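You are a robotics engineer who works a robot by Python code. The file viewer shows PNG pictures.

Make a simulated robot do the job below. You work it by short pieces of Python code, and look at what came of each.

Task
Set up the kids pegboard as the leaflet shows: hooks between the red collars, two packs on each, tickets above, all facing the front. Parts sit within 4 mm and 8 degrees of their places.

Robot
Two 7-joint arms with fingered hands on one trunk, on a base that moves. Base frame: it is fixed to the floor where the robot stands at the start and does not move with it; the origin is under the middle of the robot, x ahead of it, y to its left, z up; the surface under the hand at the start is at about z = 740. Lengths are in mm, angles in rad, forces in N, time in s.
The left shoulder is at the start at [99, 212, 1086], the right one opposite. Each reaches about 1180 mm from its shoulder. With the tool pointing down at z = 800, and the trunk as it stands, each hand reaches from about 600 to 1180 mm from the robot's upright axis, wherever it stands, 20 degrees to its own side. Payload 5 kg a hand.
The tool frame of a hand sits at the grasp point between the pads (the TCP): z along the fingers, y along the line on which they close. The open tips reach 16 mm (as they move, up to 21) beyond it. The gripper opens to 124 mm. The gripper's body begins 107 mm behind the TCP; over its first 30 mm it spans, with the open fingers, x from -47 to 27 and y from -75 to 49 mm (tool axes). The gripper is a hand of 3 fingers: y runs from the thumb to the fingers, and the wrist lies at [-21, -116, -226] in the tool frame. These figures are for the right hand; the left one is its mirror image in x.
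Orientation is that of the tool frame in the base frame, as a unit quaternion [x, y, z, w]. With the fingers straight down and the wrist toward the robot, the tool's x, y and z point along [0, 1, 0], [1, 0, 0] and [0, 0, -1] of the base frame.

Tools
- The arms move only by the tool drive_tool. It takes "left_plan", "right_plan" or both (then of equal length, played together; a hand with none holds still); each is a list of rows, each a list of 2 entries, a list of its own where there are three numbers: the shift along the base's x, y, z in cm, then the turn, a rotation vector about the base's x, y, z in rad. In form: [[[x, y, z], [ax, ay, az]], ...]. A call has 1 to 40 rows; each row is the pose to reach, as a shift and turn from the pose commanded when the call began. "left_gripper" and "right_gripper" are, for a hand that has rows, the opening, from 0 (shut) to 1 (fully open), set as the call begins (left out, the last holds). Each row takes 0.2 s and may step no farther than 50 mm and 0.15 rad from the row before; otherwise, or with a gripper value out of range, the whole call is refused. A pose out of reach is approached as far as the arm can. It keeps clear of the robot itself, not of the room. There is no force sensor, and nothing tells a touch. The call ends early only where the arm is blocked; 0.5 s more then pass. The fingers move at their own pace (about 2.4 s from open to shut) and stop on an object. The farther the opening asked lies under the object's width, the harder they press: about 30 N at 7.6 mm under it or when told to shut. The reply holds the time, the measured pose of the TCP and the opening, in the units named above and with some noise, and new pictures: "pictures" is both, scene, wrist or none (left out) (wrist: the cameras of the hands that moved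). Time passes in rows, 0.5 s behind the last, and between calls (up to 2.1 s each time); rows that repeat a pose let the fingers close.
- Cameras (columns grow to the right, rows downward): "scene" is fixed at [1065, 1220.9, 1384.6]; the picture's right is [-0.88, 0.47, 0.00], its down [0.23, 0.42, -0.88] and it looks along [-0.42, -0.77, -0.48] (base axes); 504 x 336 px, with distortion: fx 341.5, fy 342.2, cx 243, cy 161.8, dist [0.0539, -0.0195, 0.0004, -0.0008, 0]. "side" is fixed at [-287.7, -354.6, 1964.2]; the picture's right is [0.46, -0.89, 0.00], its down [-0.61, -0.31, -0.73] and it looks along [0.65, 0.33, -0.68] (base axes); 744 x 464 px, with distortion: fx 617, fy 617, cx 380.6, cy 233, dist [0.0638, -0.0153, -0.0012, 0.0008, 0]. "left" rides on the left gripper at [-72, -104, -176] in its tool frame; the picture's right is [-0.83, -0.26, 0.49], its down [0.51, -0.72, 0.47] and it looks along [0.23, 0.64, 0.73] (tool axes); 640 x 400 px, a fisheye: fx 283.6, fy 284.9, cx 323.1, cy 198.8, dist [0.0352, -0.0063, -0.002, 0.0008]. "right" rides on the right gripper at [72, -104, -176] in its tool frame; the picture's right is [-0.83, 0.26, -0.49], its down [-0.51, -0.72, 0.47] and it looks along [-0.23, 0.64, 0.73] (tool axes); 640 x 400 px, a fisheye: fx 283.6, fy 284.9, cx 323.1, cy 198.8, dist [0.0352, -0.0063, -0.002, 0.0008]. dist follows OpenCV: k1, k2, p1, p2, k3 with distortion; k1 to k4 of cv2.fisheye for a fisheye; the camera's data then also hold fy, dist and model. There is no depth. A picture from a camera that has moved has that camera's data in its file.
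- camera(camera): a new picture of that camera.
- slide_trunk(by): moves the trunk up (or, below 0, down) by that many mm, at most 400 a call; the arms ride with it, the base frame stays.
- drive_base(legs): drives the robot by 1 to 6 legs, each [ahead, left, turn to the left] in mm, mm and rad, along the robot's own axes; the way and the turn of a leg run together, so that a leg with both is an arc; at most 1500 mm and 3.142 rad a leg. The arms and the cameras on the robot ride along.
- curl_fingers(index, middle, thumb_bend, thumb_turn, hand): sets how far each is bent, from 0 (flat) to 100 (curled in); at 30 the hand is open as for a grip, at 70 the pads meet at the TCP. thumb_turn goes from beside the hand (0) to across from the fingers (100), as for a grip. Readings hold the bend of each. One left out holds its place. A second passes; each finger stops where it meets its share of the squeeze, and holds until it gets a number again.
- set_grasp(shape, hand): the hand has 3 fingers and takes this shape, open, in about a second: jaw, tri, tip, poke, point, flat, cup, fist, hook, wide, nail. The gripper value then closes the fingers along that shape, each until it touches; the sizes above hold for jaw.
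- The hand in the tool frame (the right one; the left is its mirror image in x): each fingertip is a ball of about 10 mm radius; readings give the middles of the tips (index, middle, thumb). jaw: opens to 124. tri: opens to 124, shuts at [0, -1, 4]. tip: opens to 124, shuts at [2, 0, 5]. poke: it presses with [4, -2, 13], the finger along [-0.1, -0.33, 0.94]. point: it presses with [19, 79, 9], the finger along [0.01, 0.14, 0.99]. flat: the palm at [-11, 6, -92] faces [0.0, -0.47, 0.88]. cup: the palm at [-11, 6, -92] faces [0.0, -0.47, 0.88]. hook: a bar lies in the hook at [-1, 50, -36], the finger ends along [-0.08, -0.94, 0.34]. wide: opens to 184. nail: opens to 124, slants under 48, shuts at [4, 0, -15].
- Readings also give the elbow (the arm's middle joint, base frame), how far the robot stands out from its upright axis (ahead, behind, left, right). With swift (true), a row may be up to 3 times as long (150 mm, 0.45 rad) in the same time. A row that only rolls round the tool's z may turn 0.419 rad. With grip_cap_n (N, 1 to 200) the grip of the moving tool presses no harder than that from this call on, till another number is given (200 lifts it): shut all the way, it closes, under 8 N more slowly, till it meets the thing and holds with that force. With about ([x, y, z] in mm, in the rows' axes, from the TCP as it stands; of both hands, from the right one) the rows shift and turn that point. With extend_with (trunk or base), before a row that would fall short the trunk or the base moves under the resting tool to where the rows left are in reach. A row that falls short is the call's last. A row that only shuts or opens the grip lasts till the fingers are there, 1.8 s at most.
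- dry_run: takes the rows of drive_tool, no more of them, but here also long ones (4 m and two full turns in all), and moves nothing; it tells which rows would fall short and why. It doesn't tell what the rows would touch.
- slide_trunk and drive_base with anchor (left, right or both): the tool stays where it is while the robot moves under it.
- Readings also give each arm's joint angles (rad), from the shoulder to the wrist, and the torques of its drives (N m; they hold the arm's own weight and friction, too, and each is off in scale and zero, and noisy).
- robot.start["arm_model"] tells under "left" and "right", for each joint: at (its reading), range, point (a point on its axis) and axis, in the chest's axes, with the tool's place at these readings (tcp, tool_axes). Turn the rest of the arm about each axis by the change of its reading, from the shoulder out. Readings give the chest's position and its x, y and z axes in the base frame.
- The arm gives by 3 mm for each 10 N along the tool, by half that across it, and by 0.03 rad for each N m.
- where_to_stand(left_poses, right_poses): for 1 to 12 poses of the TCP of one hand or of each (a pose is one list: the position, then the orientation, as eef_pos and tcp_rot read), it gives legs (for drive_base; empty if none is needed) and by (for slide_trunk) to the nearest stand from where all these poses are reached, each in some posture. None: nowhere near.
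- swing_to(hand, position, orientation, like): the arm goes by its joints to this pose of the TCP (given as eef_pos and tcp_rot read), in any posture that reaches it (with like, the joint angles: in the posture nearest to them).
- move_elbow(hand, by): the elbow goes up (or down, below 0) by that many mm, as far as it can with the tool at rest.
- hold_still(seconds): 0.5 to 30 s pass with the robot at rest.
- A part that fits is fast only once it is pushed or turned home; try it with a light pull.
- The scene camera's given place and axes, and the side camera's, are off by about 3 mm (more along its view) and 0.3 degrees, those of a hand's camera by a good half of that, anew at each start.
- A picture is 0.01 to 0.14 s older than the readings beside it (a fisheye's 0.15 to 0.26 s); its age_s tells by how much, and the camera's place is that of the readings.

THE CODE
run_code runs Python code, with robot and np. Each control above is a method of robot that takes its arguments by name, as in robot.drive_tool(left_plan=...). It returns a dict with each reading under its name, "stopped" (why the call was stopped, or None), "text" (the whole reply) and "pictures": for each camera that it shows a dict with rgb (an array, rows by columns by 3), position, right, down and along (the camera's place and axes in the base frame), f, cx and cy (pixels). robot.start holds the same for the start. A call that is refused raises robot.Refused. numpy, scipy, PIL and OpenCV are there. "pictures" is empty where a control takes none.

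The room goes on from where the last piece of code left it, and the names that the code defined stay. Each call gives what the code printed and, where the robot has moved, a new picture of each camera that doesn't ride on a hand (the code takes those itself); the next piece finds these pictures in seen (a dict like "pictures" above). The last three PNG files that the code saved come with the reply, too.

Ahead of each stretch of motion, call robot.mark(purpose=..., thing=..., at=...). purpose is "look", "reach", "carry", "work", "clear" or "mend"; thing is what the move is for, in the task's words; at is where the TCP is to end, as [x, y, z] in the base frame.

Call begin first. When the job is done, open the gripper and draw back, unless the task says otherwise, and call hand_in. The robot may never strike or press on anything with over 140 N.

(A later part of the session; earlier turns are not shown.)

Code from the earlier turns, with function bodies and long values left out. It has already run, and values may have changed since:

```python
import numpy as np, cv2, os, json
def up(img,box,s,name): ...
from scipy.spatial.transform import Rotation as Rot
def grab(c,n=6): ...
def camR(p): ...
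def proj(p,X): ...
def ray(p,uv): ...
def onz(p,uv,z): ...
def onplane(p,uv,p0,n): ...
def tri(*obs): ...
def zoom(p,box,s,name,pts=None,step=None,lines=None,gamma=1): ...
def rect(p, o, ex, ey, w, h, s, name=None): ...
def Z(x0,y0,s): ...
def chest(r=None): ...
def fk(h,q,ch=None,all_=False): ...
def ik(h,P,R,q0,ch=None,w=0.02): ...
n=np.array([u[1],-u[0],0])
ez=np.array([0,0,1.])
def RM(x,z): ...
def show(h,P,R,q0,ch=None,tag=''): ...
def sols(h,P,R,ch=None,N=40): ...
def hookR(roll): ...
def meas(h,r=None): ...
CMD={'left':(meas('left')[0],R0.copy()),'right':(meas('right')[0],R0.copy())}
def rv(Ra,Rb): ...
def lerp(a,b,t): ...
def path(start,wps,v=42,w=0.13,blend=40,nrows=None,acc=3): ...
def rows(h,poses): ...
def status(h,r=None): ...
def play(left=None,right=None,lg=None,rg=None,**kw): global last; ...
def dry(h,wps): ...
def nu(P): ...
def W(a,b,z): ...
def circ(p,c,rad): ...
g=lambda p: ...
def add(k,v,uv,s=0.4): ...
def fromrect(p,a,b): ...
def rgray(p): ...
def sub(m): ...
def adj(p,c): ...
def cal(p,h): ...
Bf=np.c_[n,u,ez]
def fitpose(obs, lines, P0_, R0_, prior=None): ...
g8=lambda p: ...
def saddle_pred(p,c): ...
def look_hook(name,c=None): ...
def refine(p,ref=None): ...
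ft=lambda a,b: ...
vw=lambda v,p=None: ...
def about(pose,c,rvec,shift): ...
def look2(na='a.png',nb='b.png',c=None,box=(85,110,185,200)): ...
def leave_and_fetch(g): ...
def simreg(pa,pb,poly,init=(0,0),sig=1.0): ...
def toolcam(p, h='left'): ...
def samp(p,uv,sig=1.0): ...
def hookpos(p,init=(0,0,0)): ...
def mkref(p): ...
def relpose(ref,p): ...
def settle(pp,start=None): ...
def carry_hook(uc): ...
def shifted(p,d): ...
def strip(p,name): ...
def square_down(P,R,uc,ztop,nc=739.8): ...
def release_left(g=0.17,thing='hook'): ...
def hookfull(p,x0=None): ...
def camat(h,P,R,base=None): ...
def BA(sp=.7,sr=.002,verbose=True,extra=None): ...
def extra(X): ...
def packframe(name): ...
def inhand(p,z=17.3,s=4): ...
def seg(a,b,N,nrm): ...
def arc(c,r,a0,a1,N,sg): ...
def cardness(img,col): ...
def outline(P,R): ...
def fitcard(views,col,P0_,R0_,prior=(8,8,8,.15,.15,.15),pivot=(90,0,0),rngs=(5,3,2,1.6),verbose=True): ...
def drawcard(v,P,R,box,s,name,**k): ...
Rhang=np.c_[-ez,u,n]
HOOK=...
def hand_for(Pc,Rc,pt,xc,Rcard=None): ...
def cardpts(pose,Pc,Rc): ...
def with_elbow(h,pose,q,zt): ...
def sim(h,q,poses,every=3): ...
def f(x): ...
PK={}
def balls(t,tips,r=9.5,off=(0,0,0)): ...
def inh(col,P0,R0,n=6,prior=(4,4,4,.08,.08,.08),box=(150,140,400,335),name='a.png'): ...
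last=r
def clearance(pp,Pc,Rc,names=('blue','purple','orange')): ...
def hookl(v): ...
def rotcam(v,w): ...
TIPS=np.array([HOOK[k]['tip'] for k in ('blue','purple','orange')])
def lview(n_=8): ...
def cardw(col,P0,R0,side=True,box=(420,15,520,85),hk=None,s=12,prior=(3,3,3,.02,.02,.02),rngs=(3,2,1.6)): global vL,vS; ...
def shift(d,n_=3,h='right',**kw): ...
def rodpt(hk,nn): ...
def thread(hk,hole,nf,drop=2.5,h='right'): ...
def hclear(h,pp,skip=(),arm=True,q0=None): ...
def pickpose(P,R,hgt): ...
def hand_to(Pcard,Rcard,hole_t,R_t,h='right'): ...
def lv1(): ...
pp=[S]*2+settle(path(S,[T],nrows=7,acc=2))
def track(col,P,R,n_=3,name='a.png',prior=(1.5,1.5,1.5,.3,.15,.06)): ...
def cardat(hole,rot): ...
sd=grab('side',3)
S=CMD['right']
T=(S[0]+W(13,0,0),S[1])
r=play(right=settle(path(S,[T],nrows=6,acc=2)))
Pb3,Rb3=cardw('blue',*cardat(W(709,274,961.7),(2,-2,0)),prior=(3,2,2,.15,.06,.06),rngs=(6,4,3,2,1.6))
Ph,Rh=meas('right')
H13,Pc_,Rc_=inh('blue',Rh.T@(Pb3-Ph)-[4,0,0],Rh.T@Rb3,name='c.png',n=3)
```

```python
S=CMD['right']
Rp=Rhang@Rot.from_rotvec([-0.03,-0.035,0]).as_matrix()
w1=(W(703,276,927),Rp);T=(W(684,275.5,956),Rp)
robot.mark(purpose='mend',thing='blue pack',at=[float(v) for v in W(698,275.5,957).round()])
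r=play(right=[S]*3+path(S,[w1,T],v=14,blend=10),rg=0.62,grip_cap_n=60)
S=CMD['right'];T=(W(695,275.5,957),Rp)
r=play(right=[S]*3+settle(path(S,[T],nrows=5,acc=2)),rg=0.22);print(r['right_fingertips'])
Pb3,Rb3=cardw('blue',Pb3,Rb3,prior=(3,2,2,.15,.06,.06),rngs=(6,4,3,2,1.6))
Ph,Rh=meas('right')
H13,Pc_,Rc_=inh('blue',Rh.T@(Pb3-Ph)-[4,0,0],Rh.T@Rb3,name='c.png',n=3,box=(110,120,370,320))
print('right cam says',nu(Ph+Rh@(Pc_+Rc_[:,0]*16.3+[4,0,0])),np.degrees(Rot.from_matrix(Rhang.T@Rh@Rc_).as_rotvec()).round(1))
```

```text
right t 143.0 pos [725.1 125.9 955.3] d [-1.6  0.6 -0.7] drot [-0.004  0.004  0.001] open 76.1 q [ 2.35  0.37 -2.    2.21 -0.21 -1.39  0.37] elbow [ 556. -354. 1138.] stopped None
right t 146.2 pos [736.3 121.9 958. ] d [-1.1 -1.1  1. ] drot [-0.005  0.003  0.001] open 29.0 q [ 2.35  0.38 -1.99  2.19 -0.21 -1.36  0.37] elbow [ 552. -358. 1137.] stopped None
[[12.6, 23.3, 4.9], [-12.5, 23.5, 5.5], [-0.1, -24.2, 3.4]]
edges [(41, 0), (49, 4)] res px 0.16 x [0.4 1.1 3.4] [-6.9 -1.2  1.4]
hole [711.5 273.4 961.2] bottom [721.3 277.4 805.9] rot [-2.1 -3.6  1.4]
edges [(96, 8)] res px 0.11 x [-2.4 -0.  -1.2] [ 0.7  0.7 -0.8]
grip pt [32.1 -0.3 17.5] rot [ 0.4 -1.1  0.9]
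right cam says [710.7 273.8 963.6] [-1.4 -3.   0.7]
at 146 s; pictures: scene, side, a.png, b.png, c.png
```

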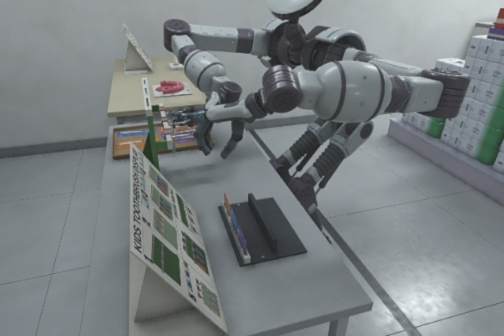

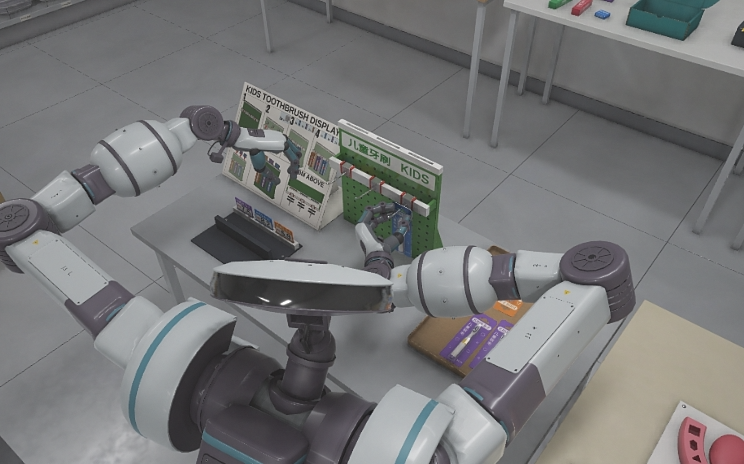

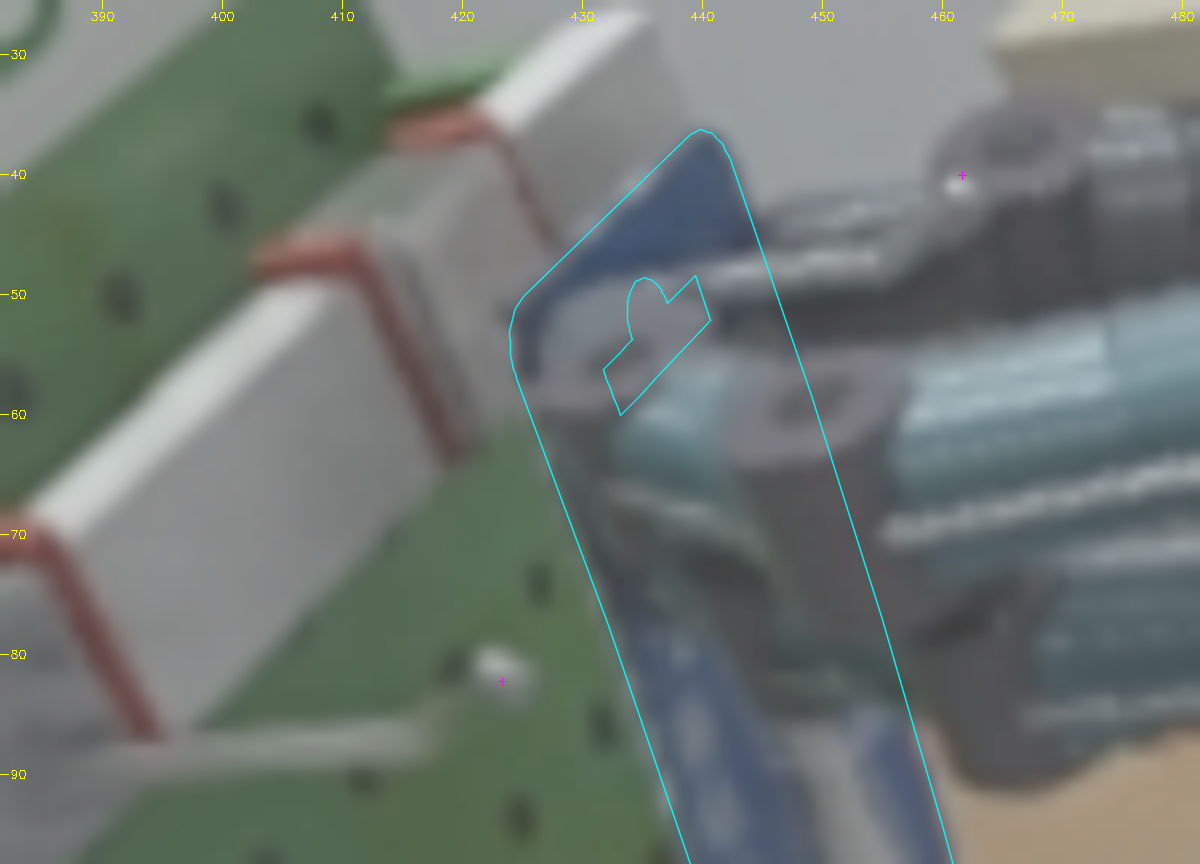

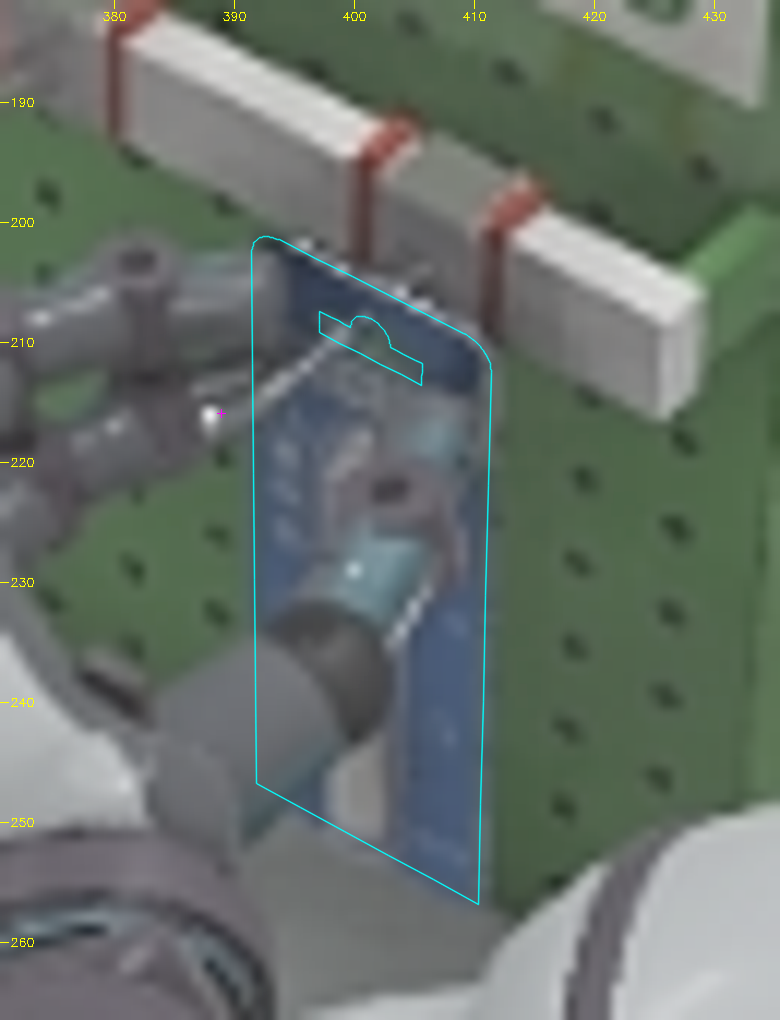

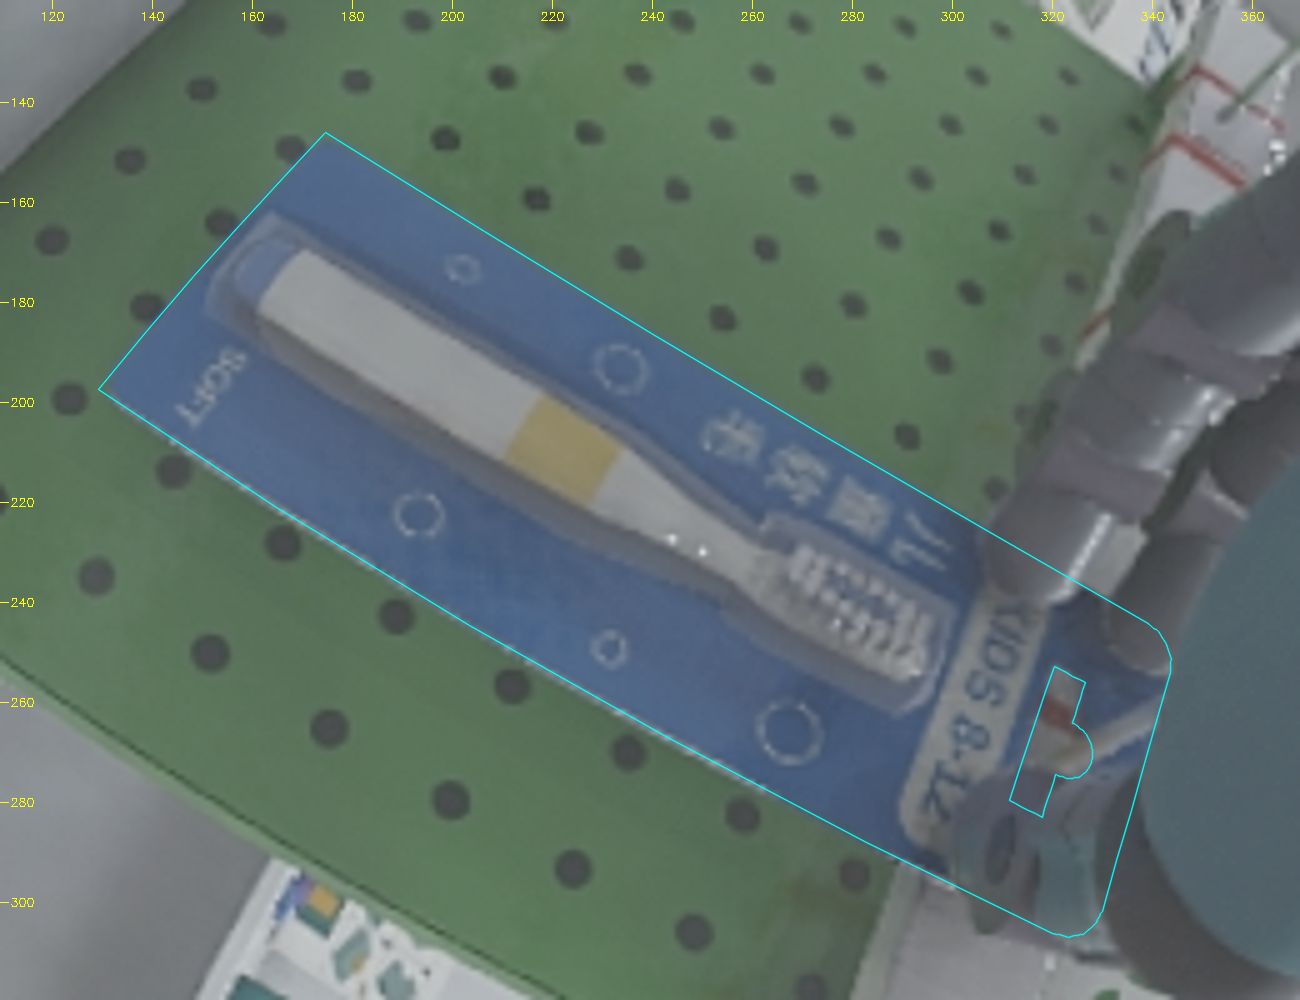

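```python
S=CMD['right'];T=(S[0]+W(3.0,0,0),Rhang@Rot.from_rotvec([-0.008,-0.035,0]).as_matrix())
r=play(right=settle(path(S,[T],nrows=3,acc=2)))
ROLL=-0.005
PK['pur']=(W(729.5,9.3,744),RM(-n,-ez))
pre=pickpose(*PK['pur'],20)
S=CMD['right']
w0=(S[0]+W(-6,0,0),S[1]);w1=(W(632,268,942),S[1]);w2=(W(636,90,848),lerp(S,pre,.72)[1])
pp=[lerp(S,w0,.3),w0]+settle(path(w0,[w1,w2,pre],v=42,w=.13,blend=[30,70]));print(len(pp),hclear('right',pp))
robot.mark(purpose='reach',thing='purple pack',at=[float(v) for v in pickpose(*PK['pur'],0)[0].round()])
r=play(right=pp,rg=0.235);print(r['right_fingertips'])
def onfloor(col,name,box=(170,160,400,360)):
    Ph,Rh=meas('right');P,R=PK[name]
    p=grab('right',6);t=toolcam(p,'right')
    Pc,Rc=fitcard([t],col,Rh.T@(P-Ph)-[4,0,0],Rh.T@R,prior=(6,6,1.5,.012,.012,.1),pivot=(57.5,0,0),rngs=(8,5,3,2,1.6))
    print('grip pt',(Pc+Rc@np.array([57.5,0,0])).round(1),'rot',np.degrees(Rot.from_matrix(Rc).as_rotvec()).round(1))
    drawcard(t,Pc,Rc,box,5,'c.png',gamma=.8);return p,Pc,Rc
J1,Pc,Rc=onfloor('purple','pur')
Pb3,Rb3=cardw('blue',*cardat(W(714.2,273.5,961.6),(0,-2.2,0.3)),prior=(3,2,2,.15,.06,.06),rngs=(4,3,2,1.6))
```

```text
right t 147.2 pos [739.2 121.8 956. ] d [-1.2 -0.6 -1. ] drot [0.002 0.002 0.004] open 29.0 q [ 2.35  0.37 -2.    2.18 -0.21 -1.38  0.38] elbow [ 554. -352. 1137.] stopped None
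19 ({'rail': (18, 0, 'hand'), 'table': (25, 18, 'hand'), 'hook purple': (28, 0, 'hand'), 'hook blue': (5, 3, 'hand'), 'packs blue': (-11, 0, 'hand')}, array([ 2.32068   ,  0.98363895, -1.9003753 ,  1.98417406,  1.86476856,
       -0.74238311, -0.53956186]))
right t 151.6 pos [ 659.8 -133.8  779.8] d [ 0.2 -1.2 -0.8] drot [ 0.001  0.    -0.002] open 30.7 q [ 2.39  0.97 -1.99  1.99  1.9  -0.7  -0.56] elbow [ 393. -589. 1124.] stopped None
[[12.6, 23.3, 4.9], [-12.5, 23.5, 5.5], [0.0, -25.9, 3.2]]
edges [(89, 0)] res px 0.07 x [ 0.5 -2.3 -1.5] [0.4 0.3 0.2]
grip pt [-2.3 -1.3 34.3] rot [0.7 0.3 0.1]
edges [(113, 14), (130, 16)] res px 0.11 x [0.2 0.2 0.4] [-0.7  0.   0.6]
hole [714.6 273.3 961.5] bottom [720.6 275.7 805.9] rot [-0.7 -2.2  0.9]
at 152 s; pictures: scene, side, c.png, a.png, b.png
```

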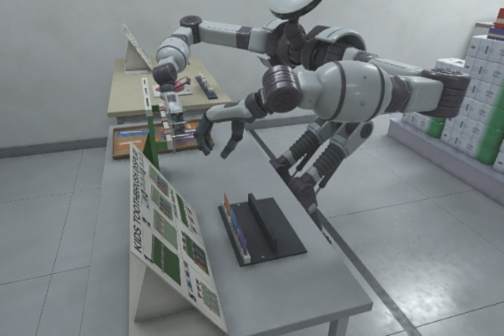

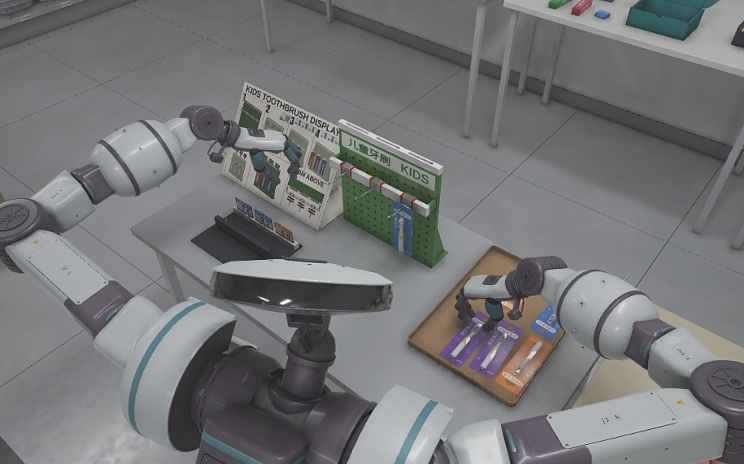

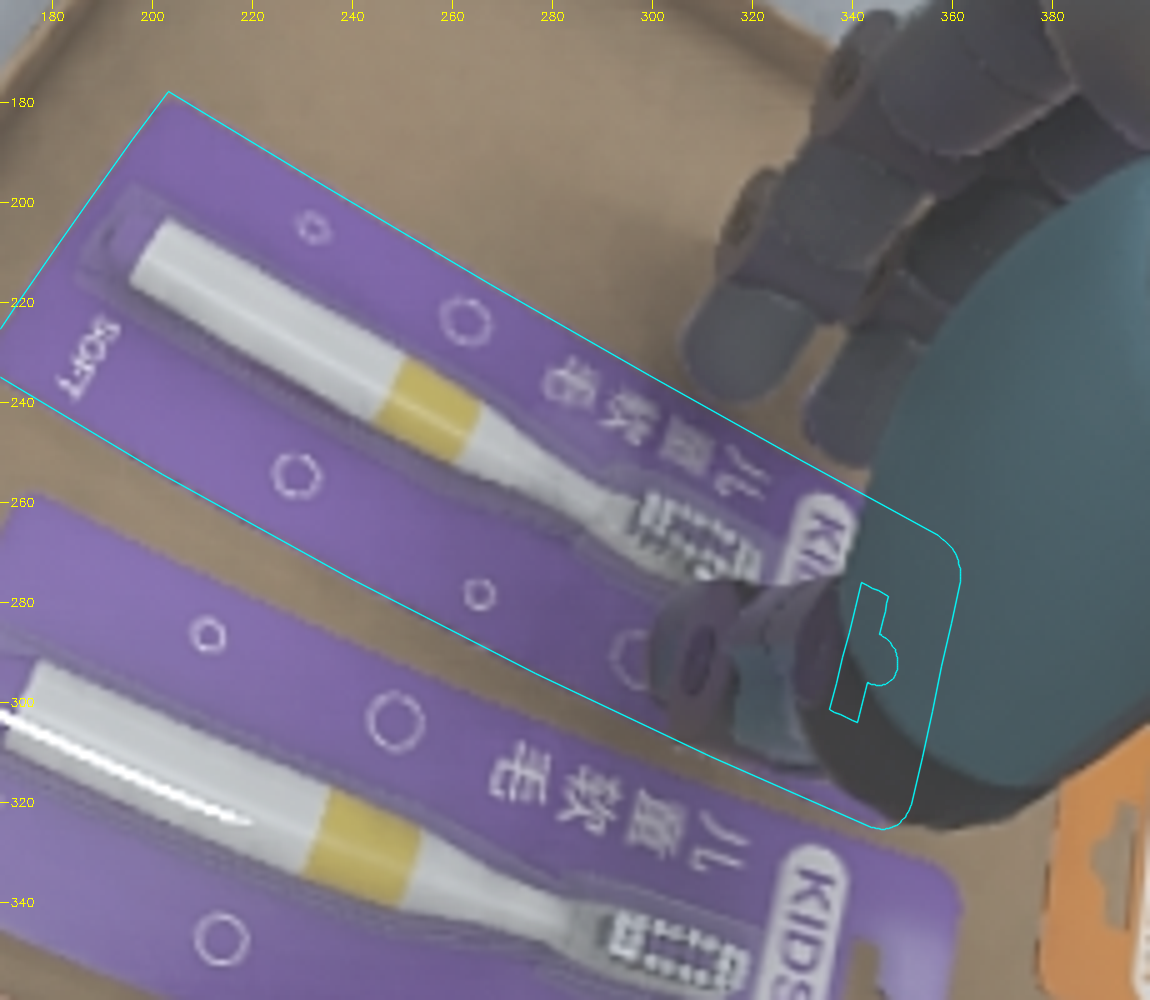

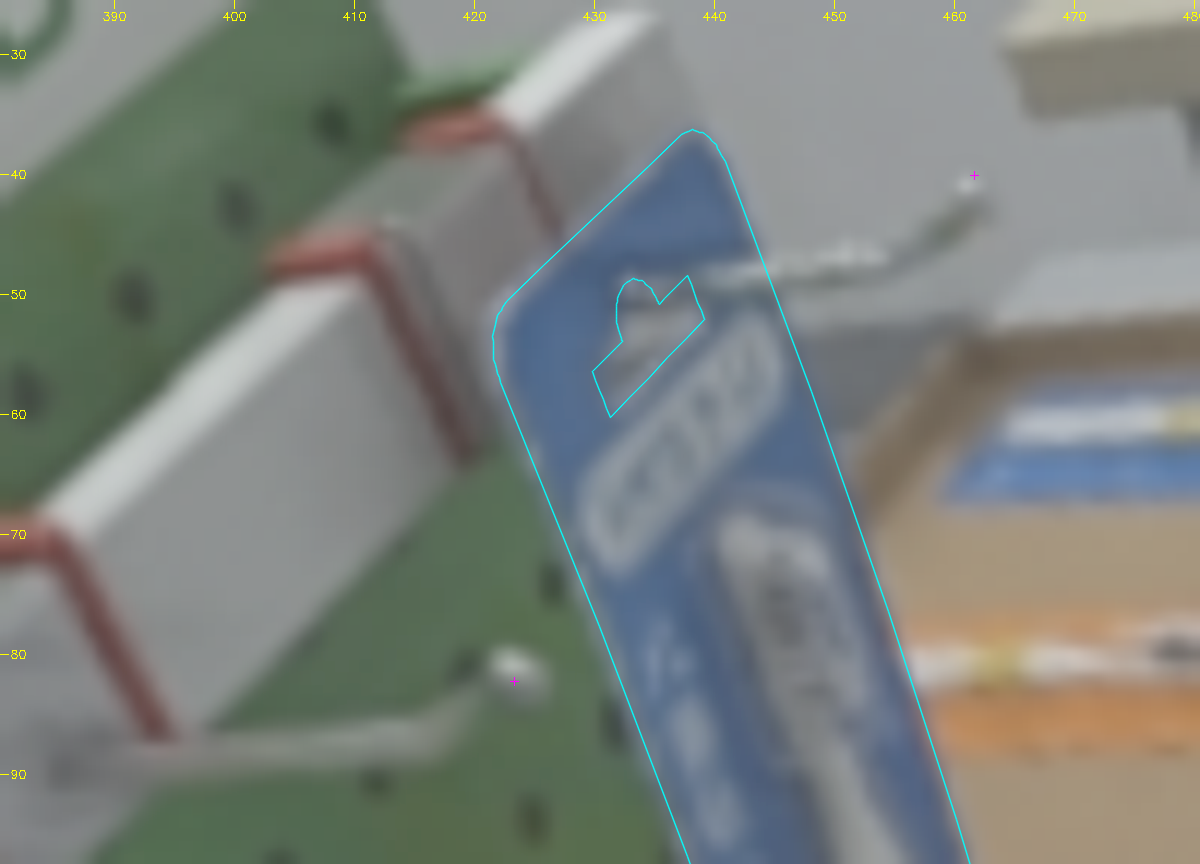

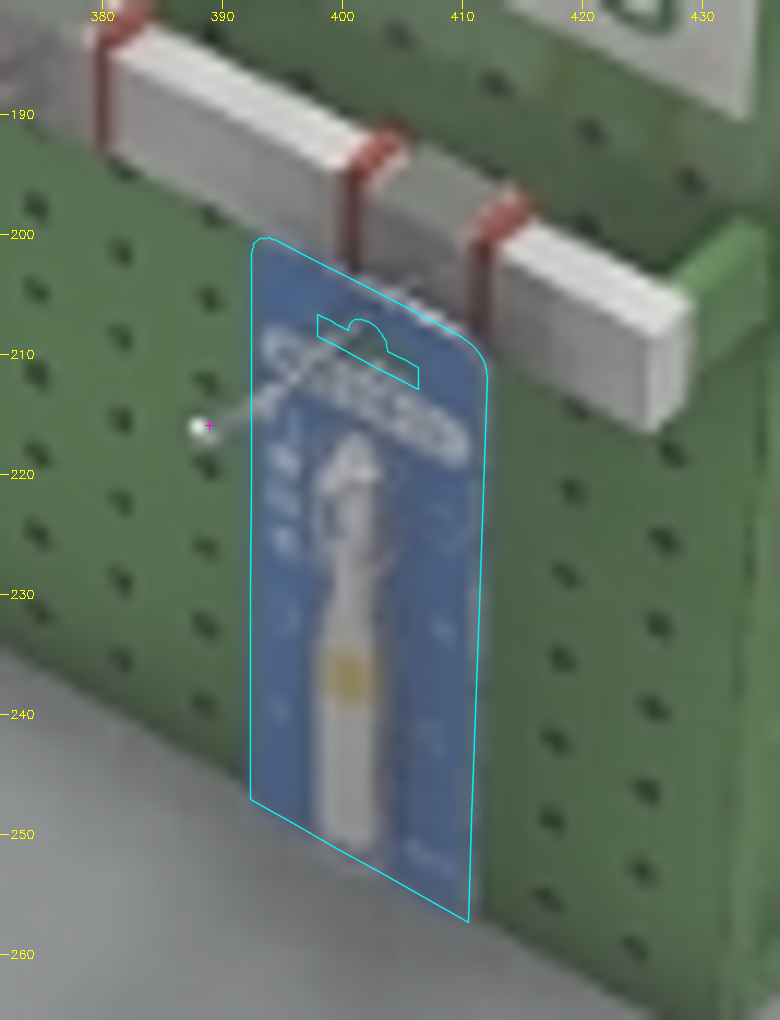

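```python
def pick(Pc,Rc,dz=0.3):
    P0,R0=CMD['right'];g=Pc+Rc@np.array([57.5,0,0]);a=Rot.from_matrix(Rc).as_rotvec()[2]
    T=(P0+R0@(g-np.array([-3.3,0,16.4-dz])),R0@Rot.from_rotvec([0,0,a]).as_matrix())
    pp=settle(path(CMD['right'],[T],nrows=4,acc=2))
    r=play(right=pp,rg=0.2,grip_cap_n=8);print(r['right_fingertips'])
    r=play(right=[T],rg=0.0);tp=np.array(r['right_fingertips']);print(tp.tolist(),'gap',(tp[0,1]+tp[1,1])/2-tp[2,1])
    return r
G0=(np.array([-3.3-57.5,0,16.6]),np.eye(3))
r=pick(Pc,Rc)
J2,Pc,Rc=inh('purple',*G0)
```

```text
right t 153.1 pos [ 657.4 -134.4  762. ] d [-1.  -0.9 -0.4] drot [ 0.001 -0.002 -0.001] open 22.8 q [ 2.37  0.97 -2.01  1.98  1.89 -0.67 -0.56] elbow [ 395. -588. 1120.] stopped None
[[12.5, 22.1, 4.7], [-12.1, 22.1, 4.4], [0.1, -23.4, 3.8]]
right t 154.0 pos [ 657.3 -134.6  761.7] d [-1.1 -1.1 -0.7] drot [ 0.001 -0.002 -0.001] open 15.0 q [ 2.37  0.97 -2.01  1.98  1.89 -0.67 -0.56] elbow [ 395. -588. 1120.] stopped None
[[11.9, 17.4, 5.2], [-11.6, 17.6, 3.8], [-0.3, -16.8, 3.5]] gap 34.3
edges [(75, 0)] res px 0.1 x [0.2 0.1 0.9] [ 0.1  0.2 -0.1]
grip pt [-3.1  0.1 17.5] rot [ 0.1  0.2 -0.1]
at 154 s; pictures: scene, side, a.png
```

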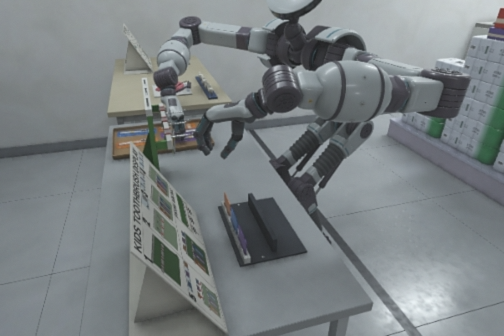

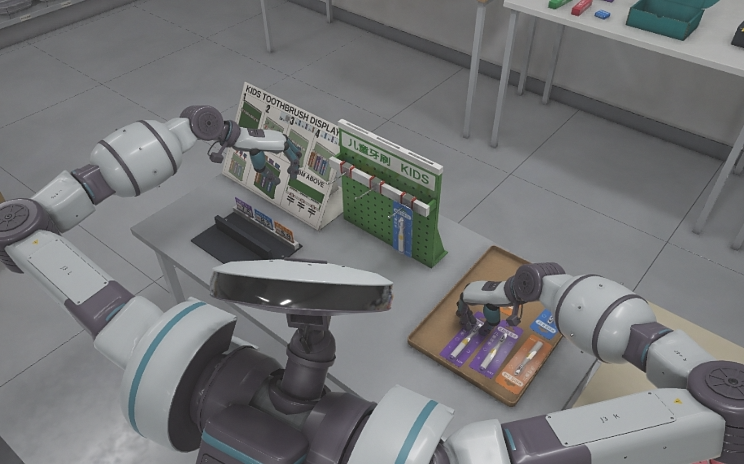

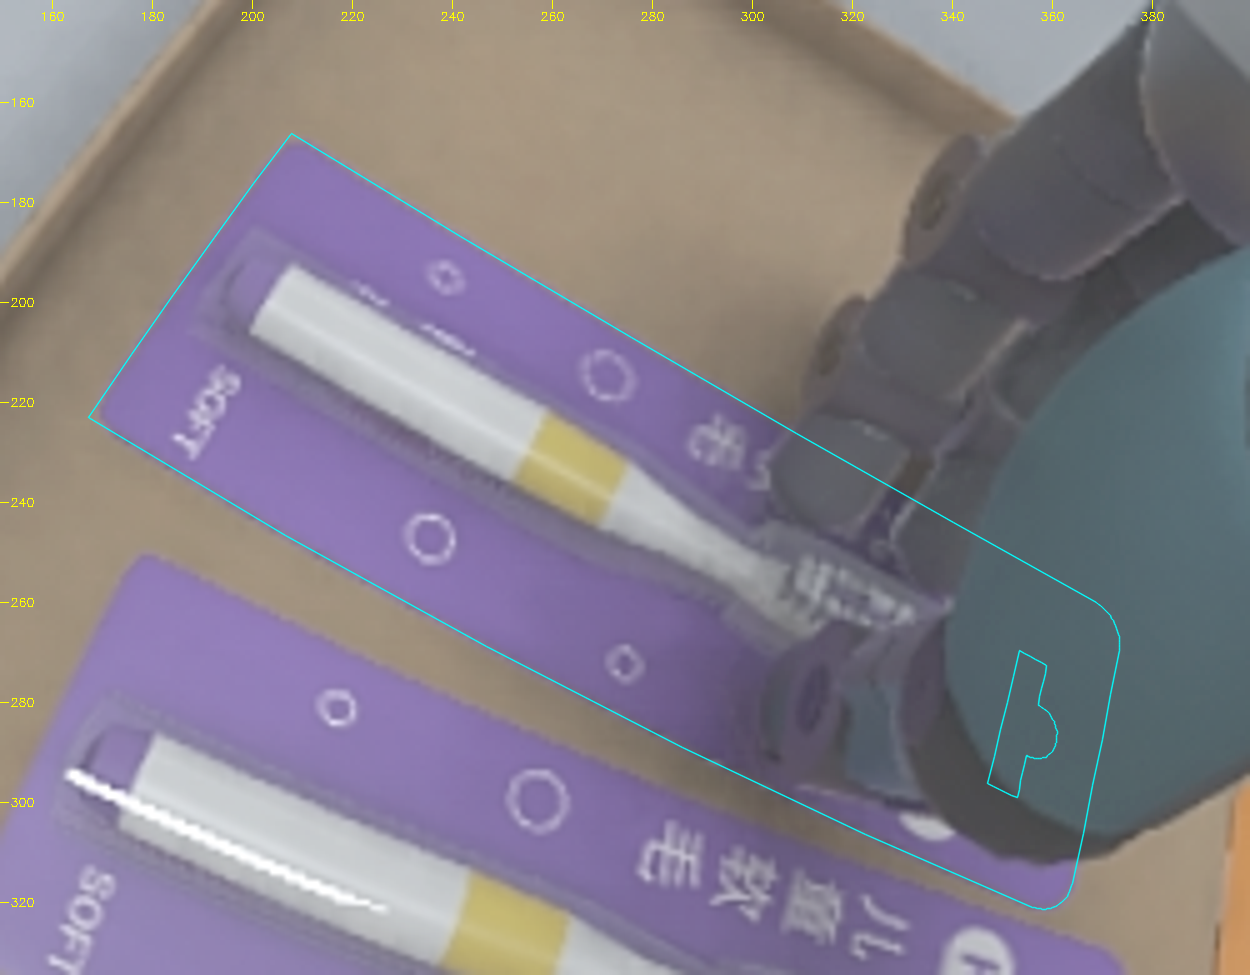

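```python
OFF=W(-2.0,-1.2,-4.0)  # true minus read place of the hole at the hooks
Rt=Rhang@Rot.from_rotvec(np.radians([0,-1.5,0])).as_matrix()
def carry(hk,Pc,Rc,gapn=7,via=None,off=None):
    S=CMD['right'];tip=HOOK[hk]['tip']
    pre=hand_for(Pc,Rc,tip-n*gapn-(OFF if off is None else off),16.3,Rt)
    w0=(S[0]+W(0,0,38),S[1])
    mid=(W(600,175,890),lerp(S,pre,.55)[1]) if via is None else via(S,pre)
    w2=(pre[0]+W(-32,-25,-3),lerp(S,pre,.98)[1])
    return settle(path(S,[w0,mid,w2,pre],v=36,w=.11,blend=[20,80,28])),pre
pp,pre=carry('purple',Pc,Rc)
print(len(pp),clearance(pp,Pc,Rc));res,q=hclear('right',pp);print(res,q.round(2))
print(robot.dry_run(right_plan=rows('right',pp))['text'])
pp2,pre2=carry('orange',Pc,Rc);q=sim('right',np.array(last['right_joint angles']),pp2+[(pre2[0]+n*60,pre2[1])],4)
print(robot.dry_run(right_plan=rows('right',pp2))['text'])
```

```text
20 (np.float64(5.1), np.float64(756.2))
{'table': (18, 0, 'hand'), 'hook purple': (17, 18, 'hand')} [ 2.33  0.07 -2.    2.04 -0.11 -1.53  0.42]
every row is in reach
right fingertips at the last pose, as now bent (base frame): [[715.0, 252.0, 923.0], [714.0, 253.0, 947.0], [706.0, 219.0, 935.0]]
   [671.7   8.  774.3] elbow [ 395. -587. 1127.] [ 2.39  0.97 -2.    1.99  1.9  -0.69 -0.56] 0.0
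   [643.6  73.6 835.6] elbow [ 412. -568. 1159.] [ 2.47  0.91 -1.96  2.23  1.22 -0.67  0.03] 0.0
   [610.9 162.7 878.6] elbow [ 488. -487. 1142.] [ 2.37  0.68 -1.83  2.4   0.55 -1.07  0.45] 0.0
   [604.  295.4 907.3] elbow [ 565. -314. 1137.] [ 2.33  0.29 -1.87  2.27  0.21 -1.42  0.49] 0.0
   [609.6 436.4 927.6] elbow [ 573. -154. 1134.] [ 2.33 -0.05 -1.95  1.95 -0.   -1.54  0.43] 0.0
   [641.3 476.9 932.9] elbow [ 569. -128. 1132.] [ 2.33 -0.11 -1.98  1.8  -0.05 -1.47  0.42] 0.0
   [701.3 476.9 932.9] elbow [ 572. -148. 1133.] [ 2.33 -0.06 -1.99  1.72 -0.07 -1.34  0.44] 0.0
every row is in reach
right fingertips at the last pose, as now bent (base frame): [[735.0, 346.0, 921.0], [734.0, 347.0, 945.0], [726.0, 313.0, 933.0]]
at 154 s; pictures: scene, side
```

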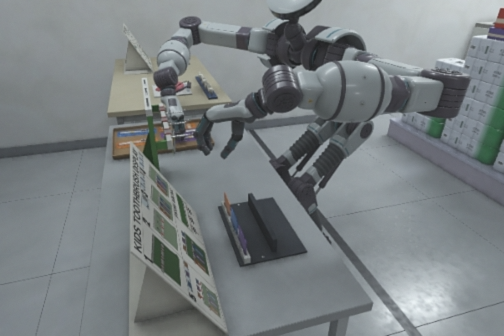

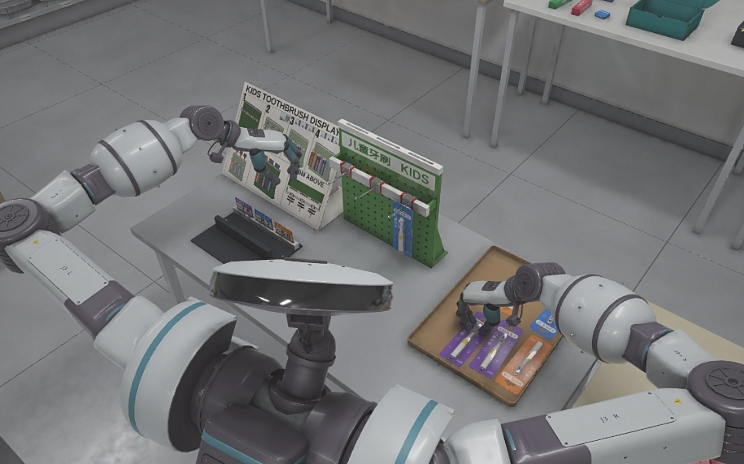

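```python
pp,pre=carry('purple',Pc,Rc,gapn=8)
print(clearance(pp,Pc,Rc,('blue',)),[round(cardpts(p_,Pc,Rc)[:,2].min()) for p_ in pp])
assert clearance(pp,Pc,Rc,('blue',))[0]>20 and min(cardpts(p_,Pc,Rc)[:,2].min() for p_ in pp[3:])>772
robot.mark(purpose='carry',thing='purple pack',at=[float(v) for v in W(697,378,922).round()])
r=play(right=pp);print(r['right_fingertips'])
def athook(col,Pc,Rc,off=None):
    p,Pc,Rc=inh(col,Pc,Rc,name='c.png',n=4)
    Ph,Rh=meas('right');P=Ph+Rh@Pc;R=Rh@Rc;h0=P+R[:,0]*16.3
    P,R=cardw(col,P+(OFF if off is None else off),R,prior=(3,3,3,.02,.02,.02),rngs=(5,3,2,1.6))
    print('true-read',(Bf.T@(P+R[:,0]*16.3-h0)).round(1))
    return Pc,Rc,P,R
Pc,Rc,Pw8,Rw8=athook('purple',Pc,Rc)
```

```text
(np.float64(24.6), np.float64(756.2)) [756, 777, 782, 782, 782, 782, 784, 785, 787, 790, 793, 796, 799, 804, 810, 817, 822, 824, 824, 824]
right t 158.5 pos [705.4 235.9 935.5] d [-0.7 -1.6  0.3] drot [-0.003  0.005 -0.001] open 13.3 q [ 2.33  0.08 -2.    2.04 -0.11 -1.53  0.41] elbow [ 575. -217. 1136.] stopped None
[[11.9, 17.4, 5.2], [-12.6, 16.9, 5.2], [0.0, -17.2, 4.2]]
edges [(58, 0)] res px 0.07 x [ 0.1 -0.3 -0. ] [-0.4  0.6 -0.5]
grip pt [-3.  -0.2 17.5] rot [-0.3  0.8 -0.6]
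edges [(2, 2), (19, 11)] res px 0.14 x [-1.   1.6  3. ] [ 0.4 -0.3 -0.3]
hole [657.6 380.1 977.1] bottom [660.3 377.3 821.5] rot [ 0.1 -1.  -1. ]
true-read [ 0.8  0.7 -3. ]
at 158 s; pictures: scene, side, c.png, a.png, b.png
```

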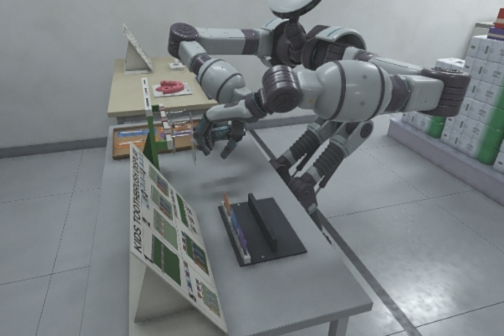

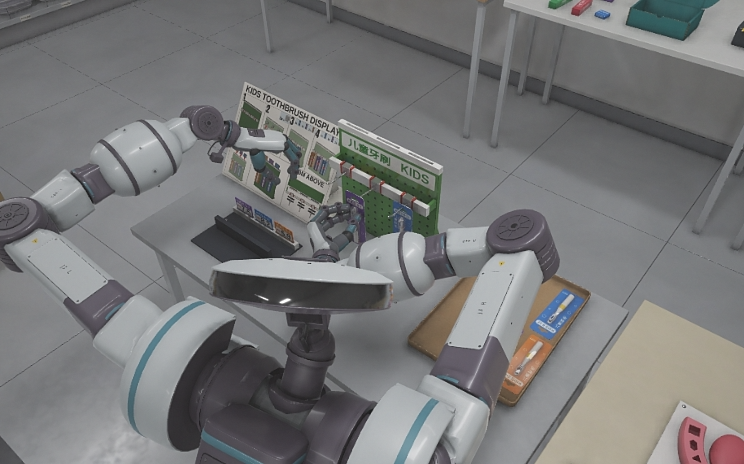

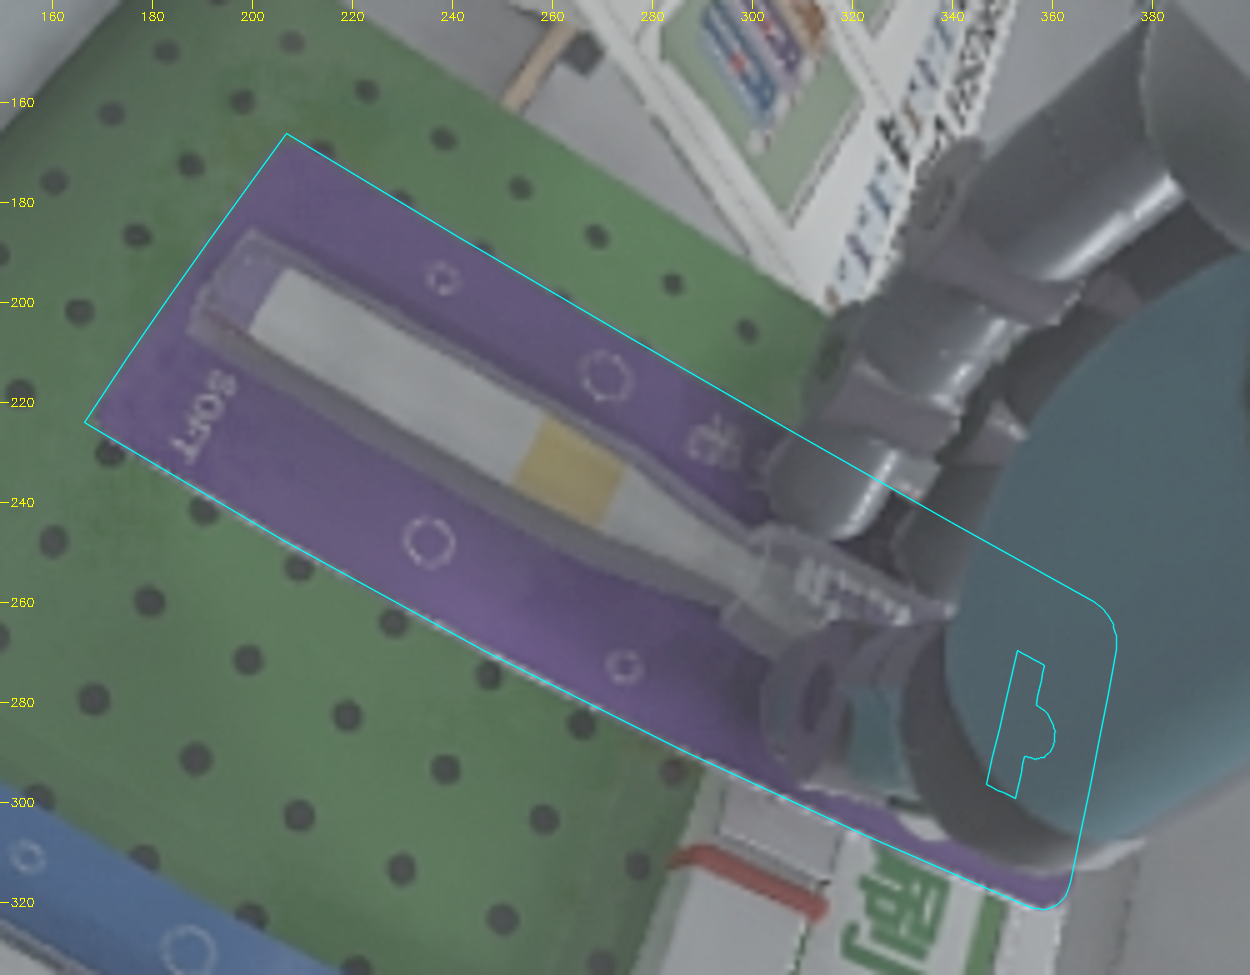

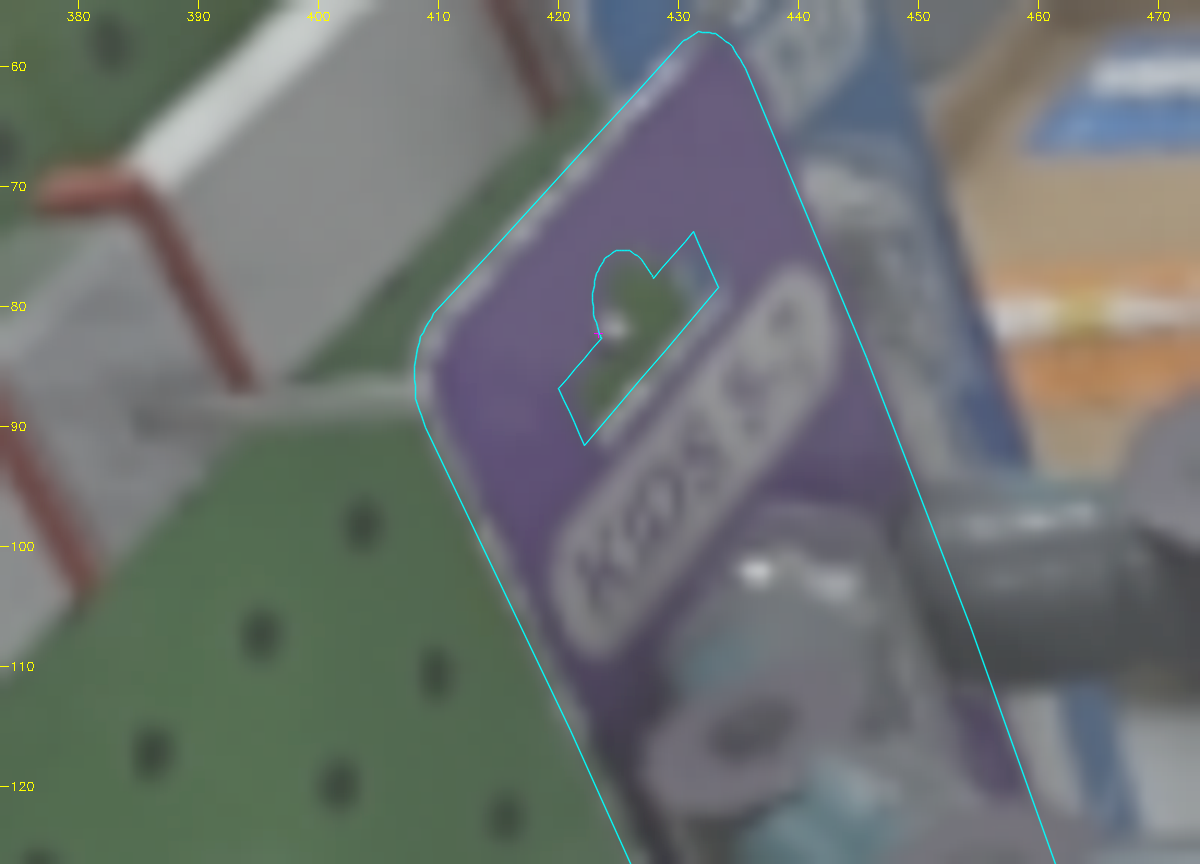

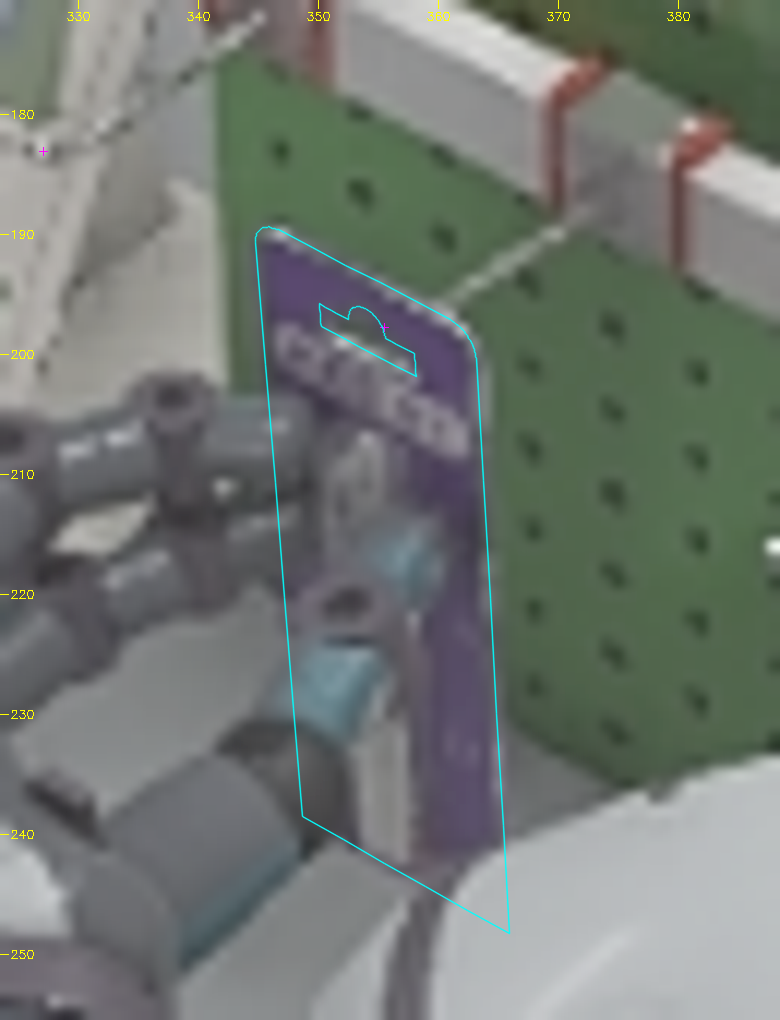

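```python
_fit=fitcard
def boost(v,k):
    q=dict(v);q['rgb']=np.clip(v['rgb'].astype(float)*k,0,255).astype(np.uint8);return q
def cardw(col,P0,R0,side=True,s=12,prior=(3,3,3,.02,.02,.02),rngs=(3,2,1.6),k=1.8):
    global vL,vS
    vL=lview(8);vS=cal(grab('side',8),'side')
    P,R=fitcard([boost(vL,k),boost(vS,k)] if side else [boost(vL,k)],col,P0,R0,prior=prior,pivot=(57.5,0,0),rngs=rngs)
    print('hole',nu(P+R[:,0]*16.3),'bottom',nu(P+R[:,0]*172),'rot',np.degrees(Rot.from_matrix(Rhang.T@R).as_rotvec()).round(1))
    c=proj(vL,(P+R[:,0]*25)[None])[0];zoom(vL,(c[0]-55,c[1]-36,c[0]+45,c[1]+40),s,'a.png',lines=[proj(vL,L) for L in outline(P,R)],pts=proj(vL,TIPS),gamma=.7)
    c=proj(vS,(P+R[:,0]*25)[None])[0];zoom(vS,(c[0]-30,c[1]-30,c[0]+35,c[1]+55),12,'b.png',lines=[proj(vS,L) for L in outline(P,R)],pts=proj(vS,TIPS),gamma=.8)
    return P,R
Pw8,Rw8=cardw('purple',Pw8+W(-1,-1,-1),Rw8,rngs=(4,3,2,1.6))
```

```text
edges [(69, 11), (69, 21)] res px 0.16 x [-0.2  0.4  0.7] [-0.3  0.1  0.3]
hole [657.5 379.4 976.3] bottom [659.7 377.3 820.6] rot [-0.2 -0.8 -0.8]
at 158 s; pictures: a.png, b.png
```

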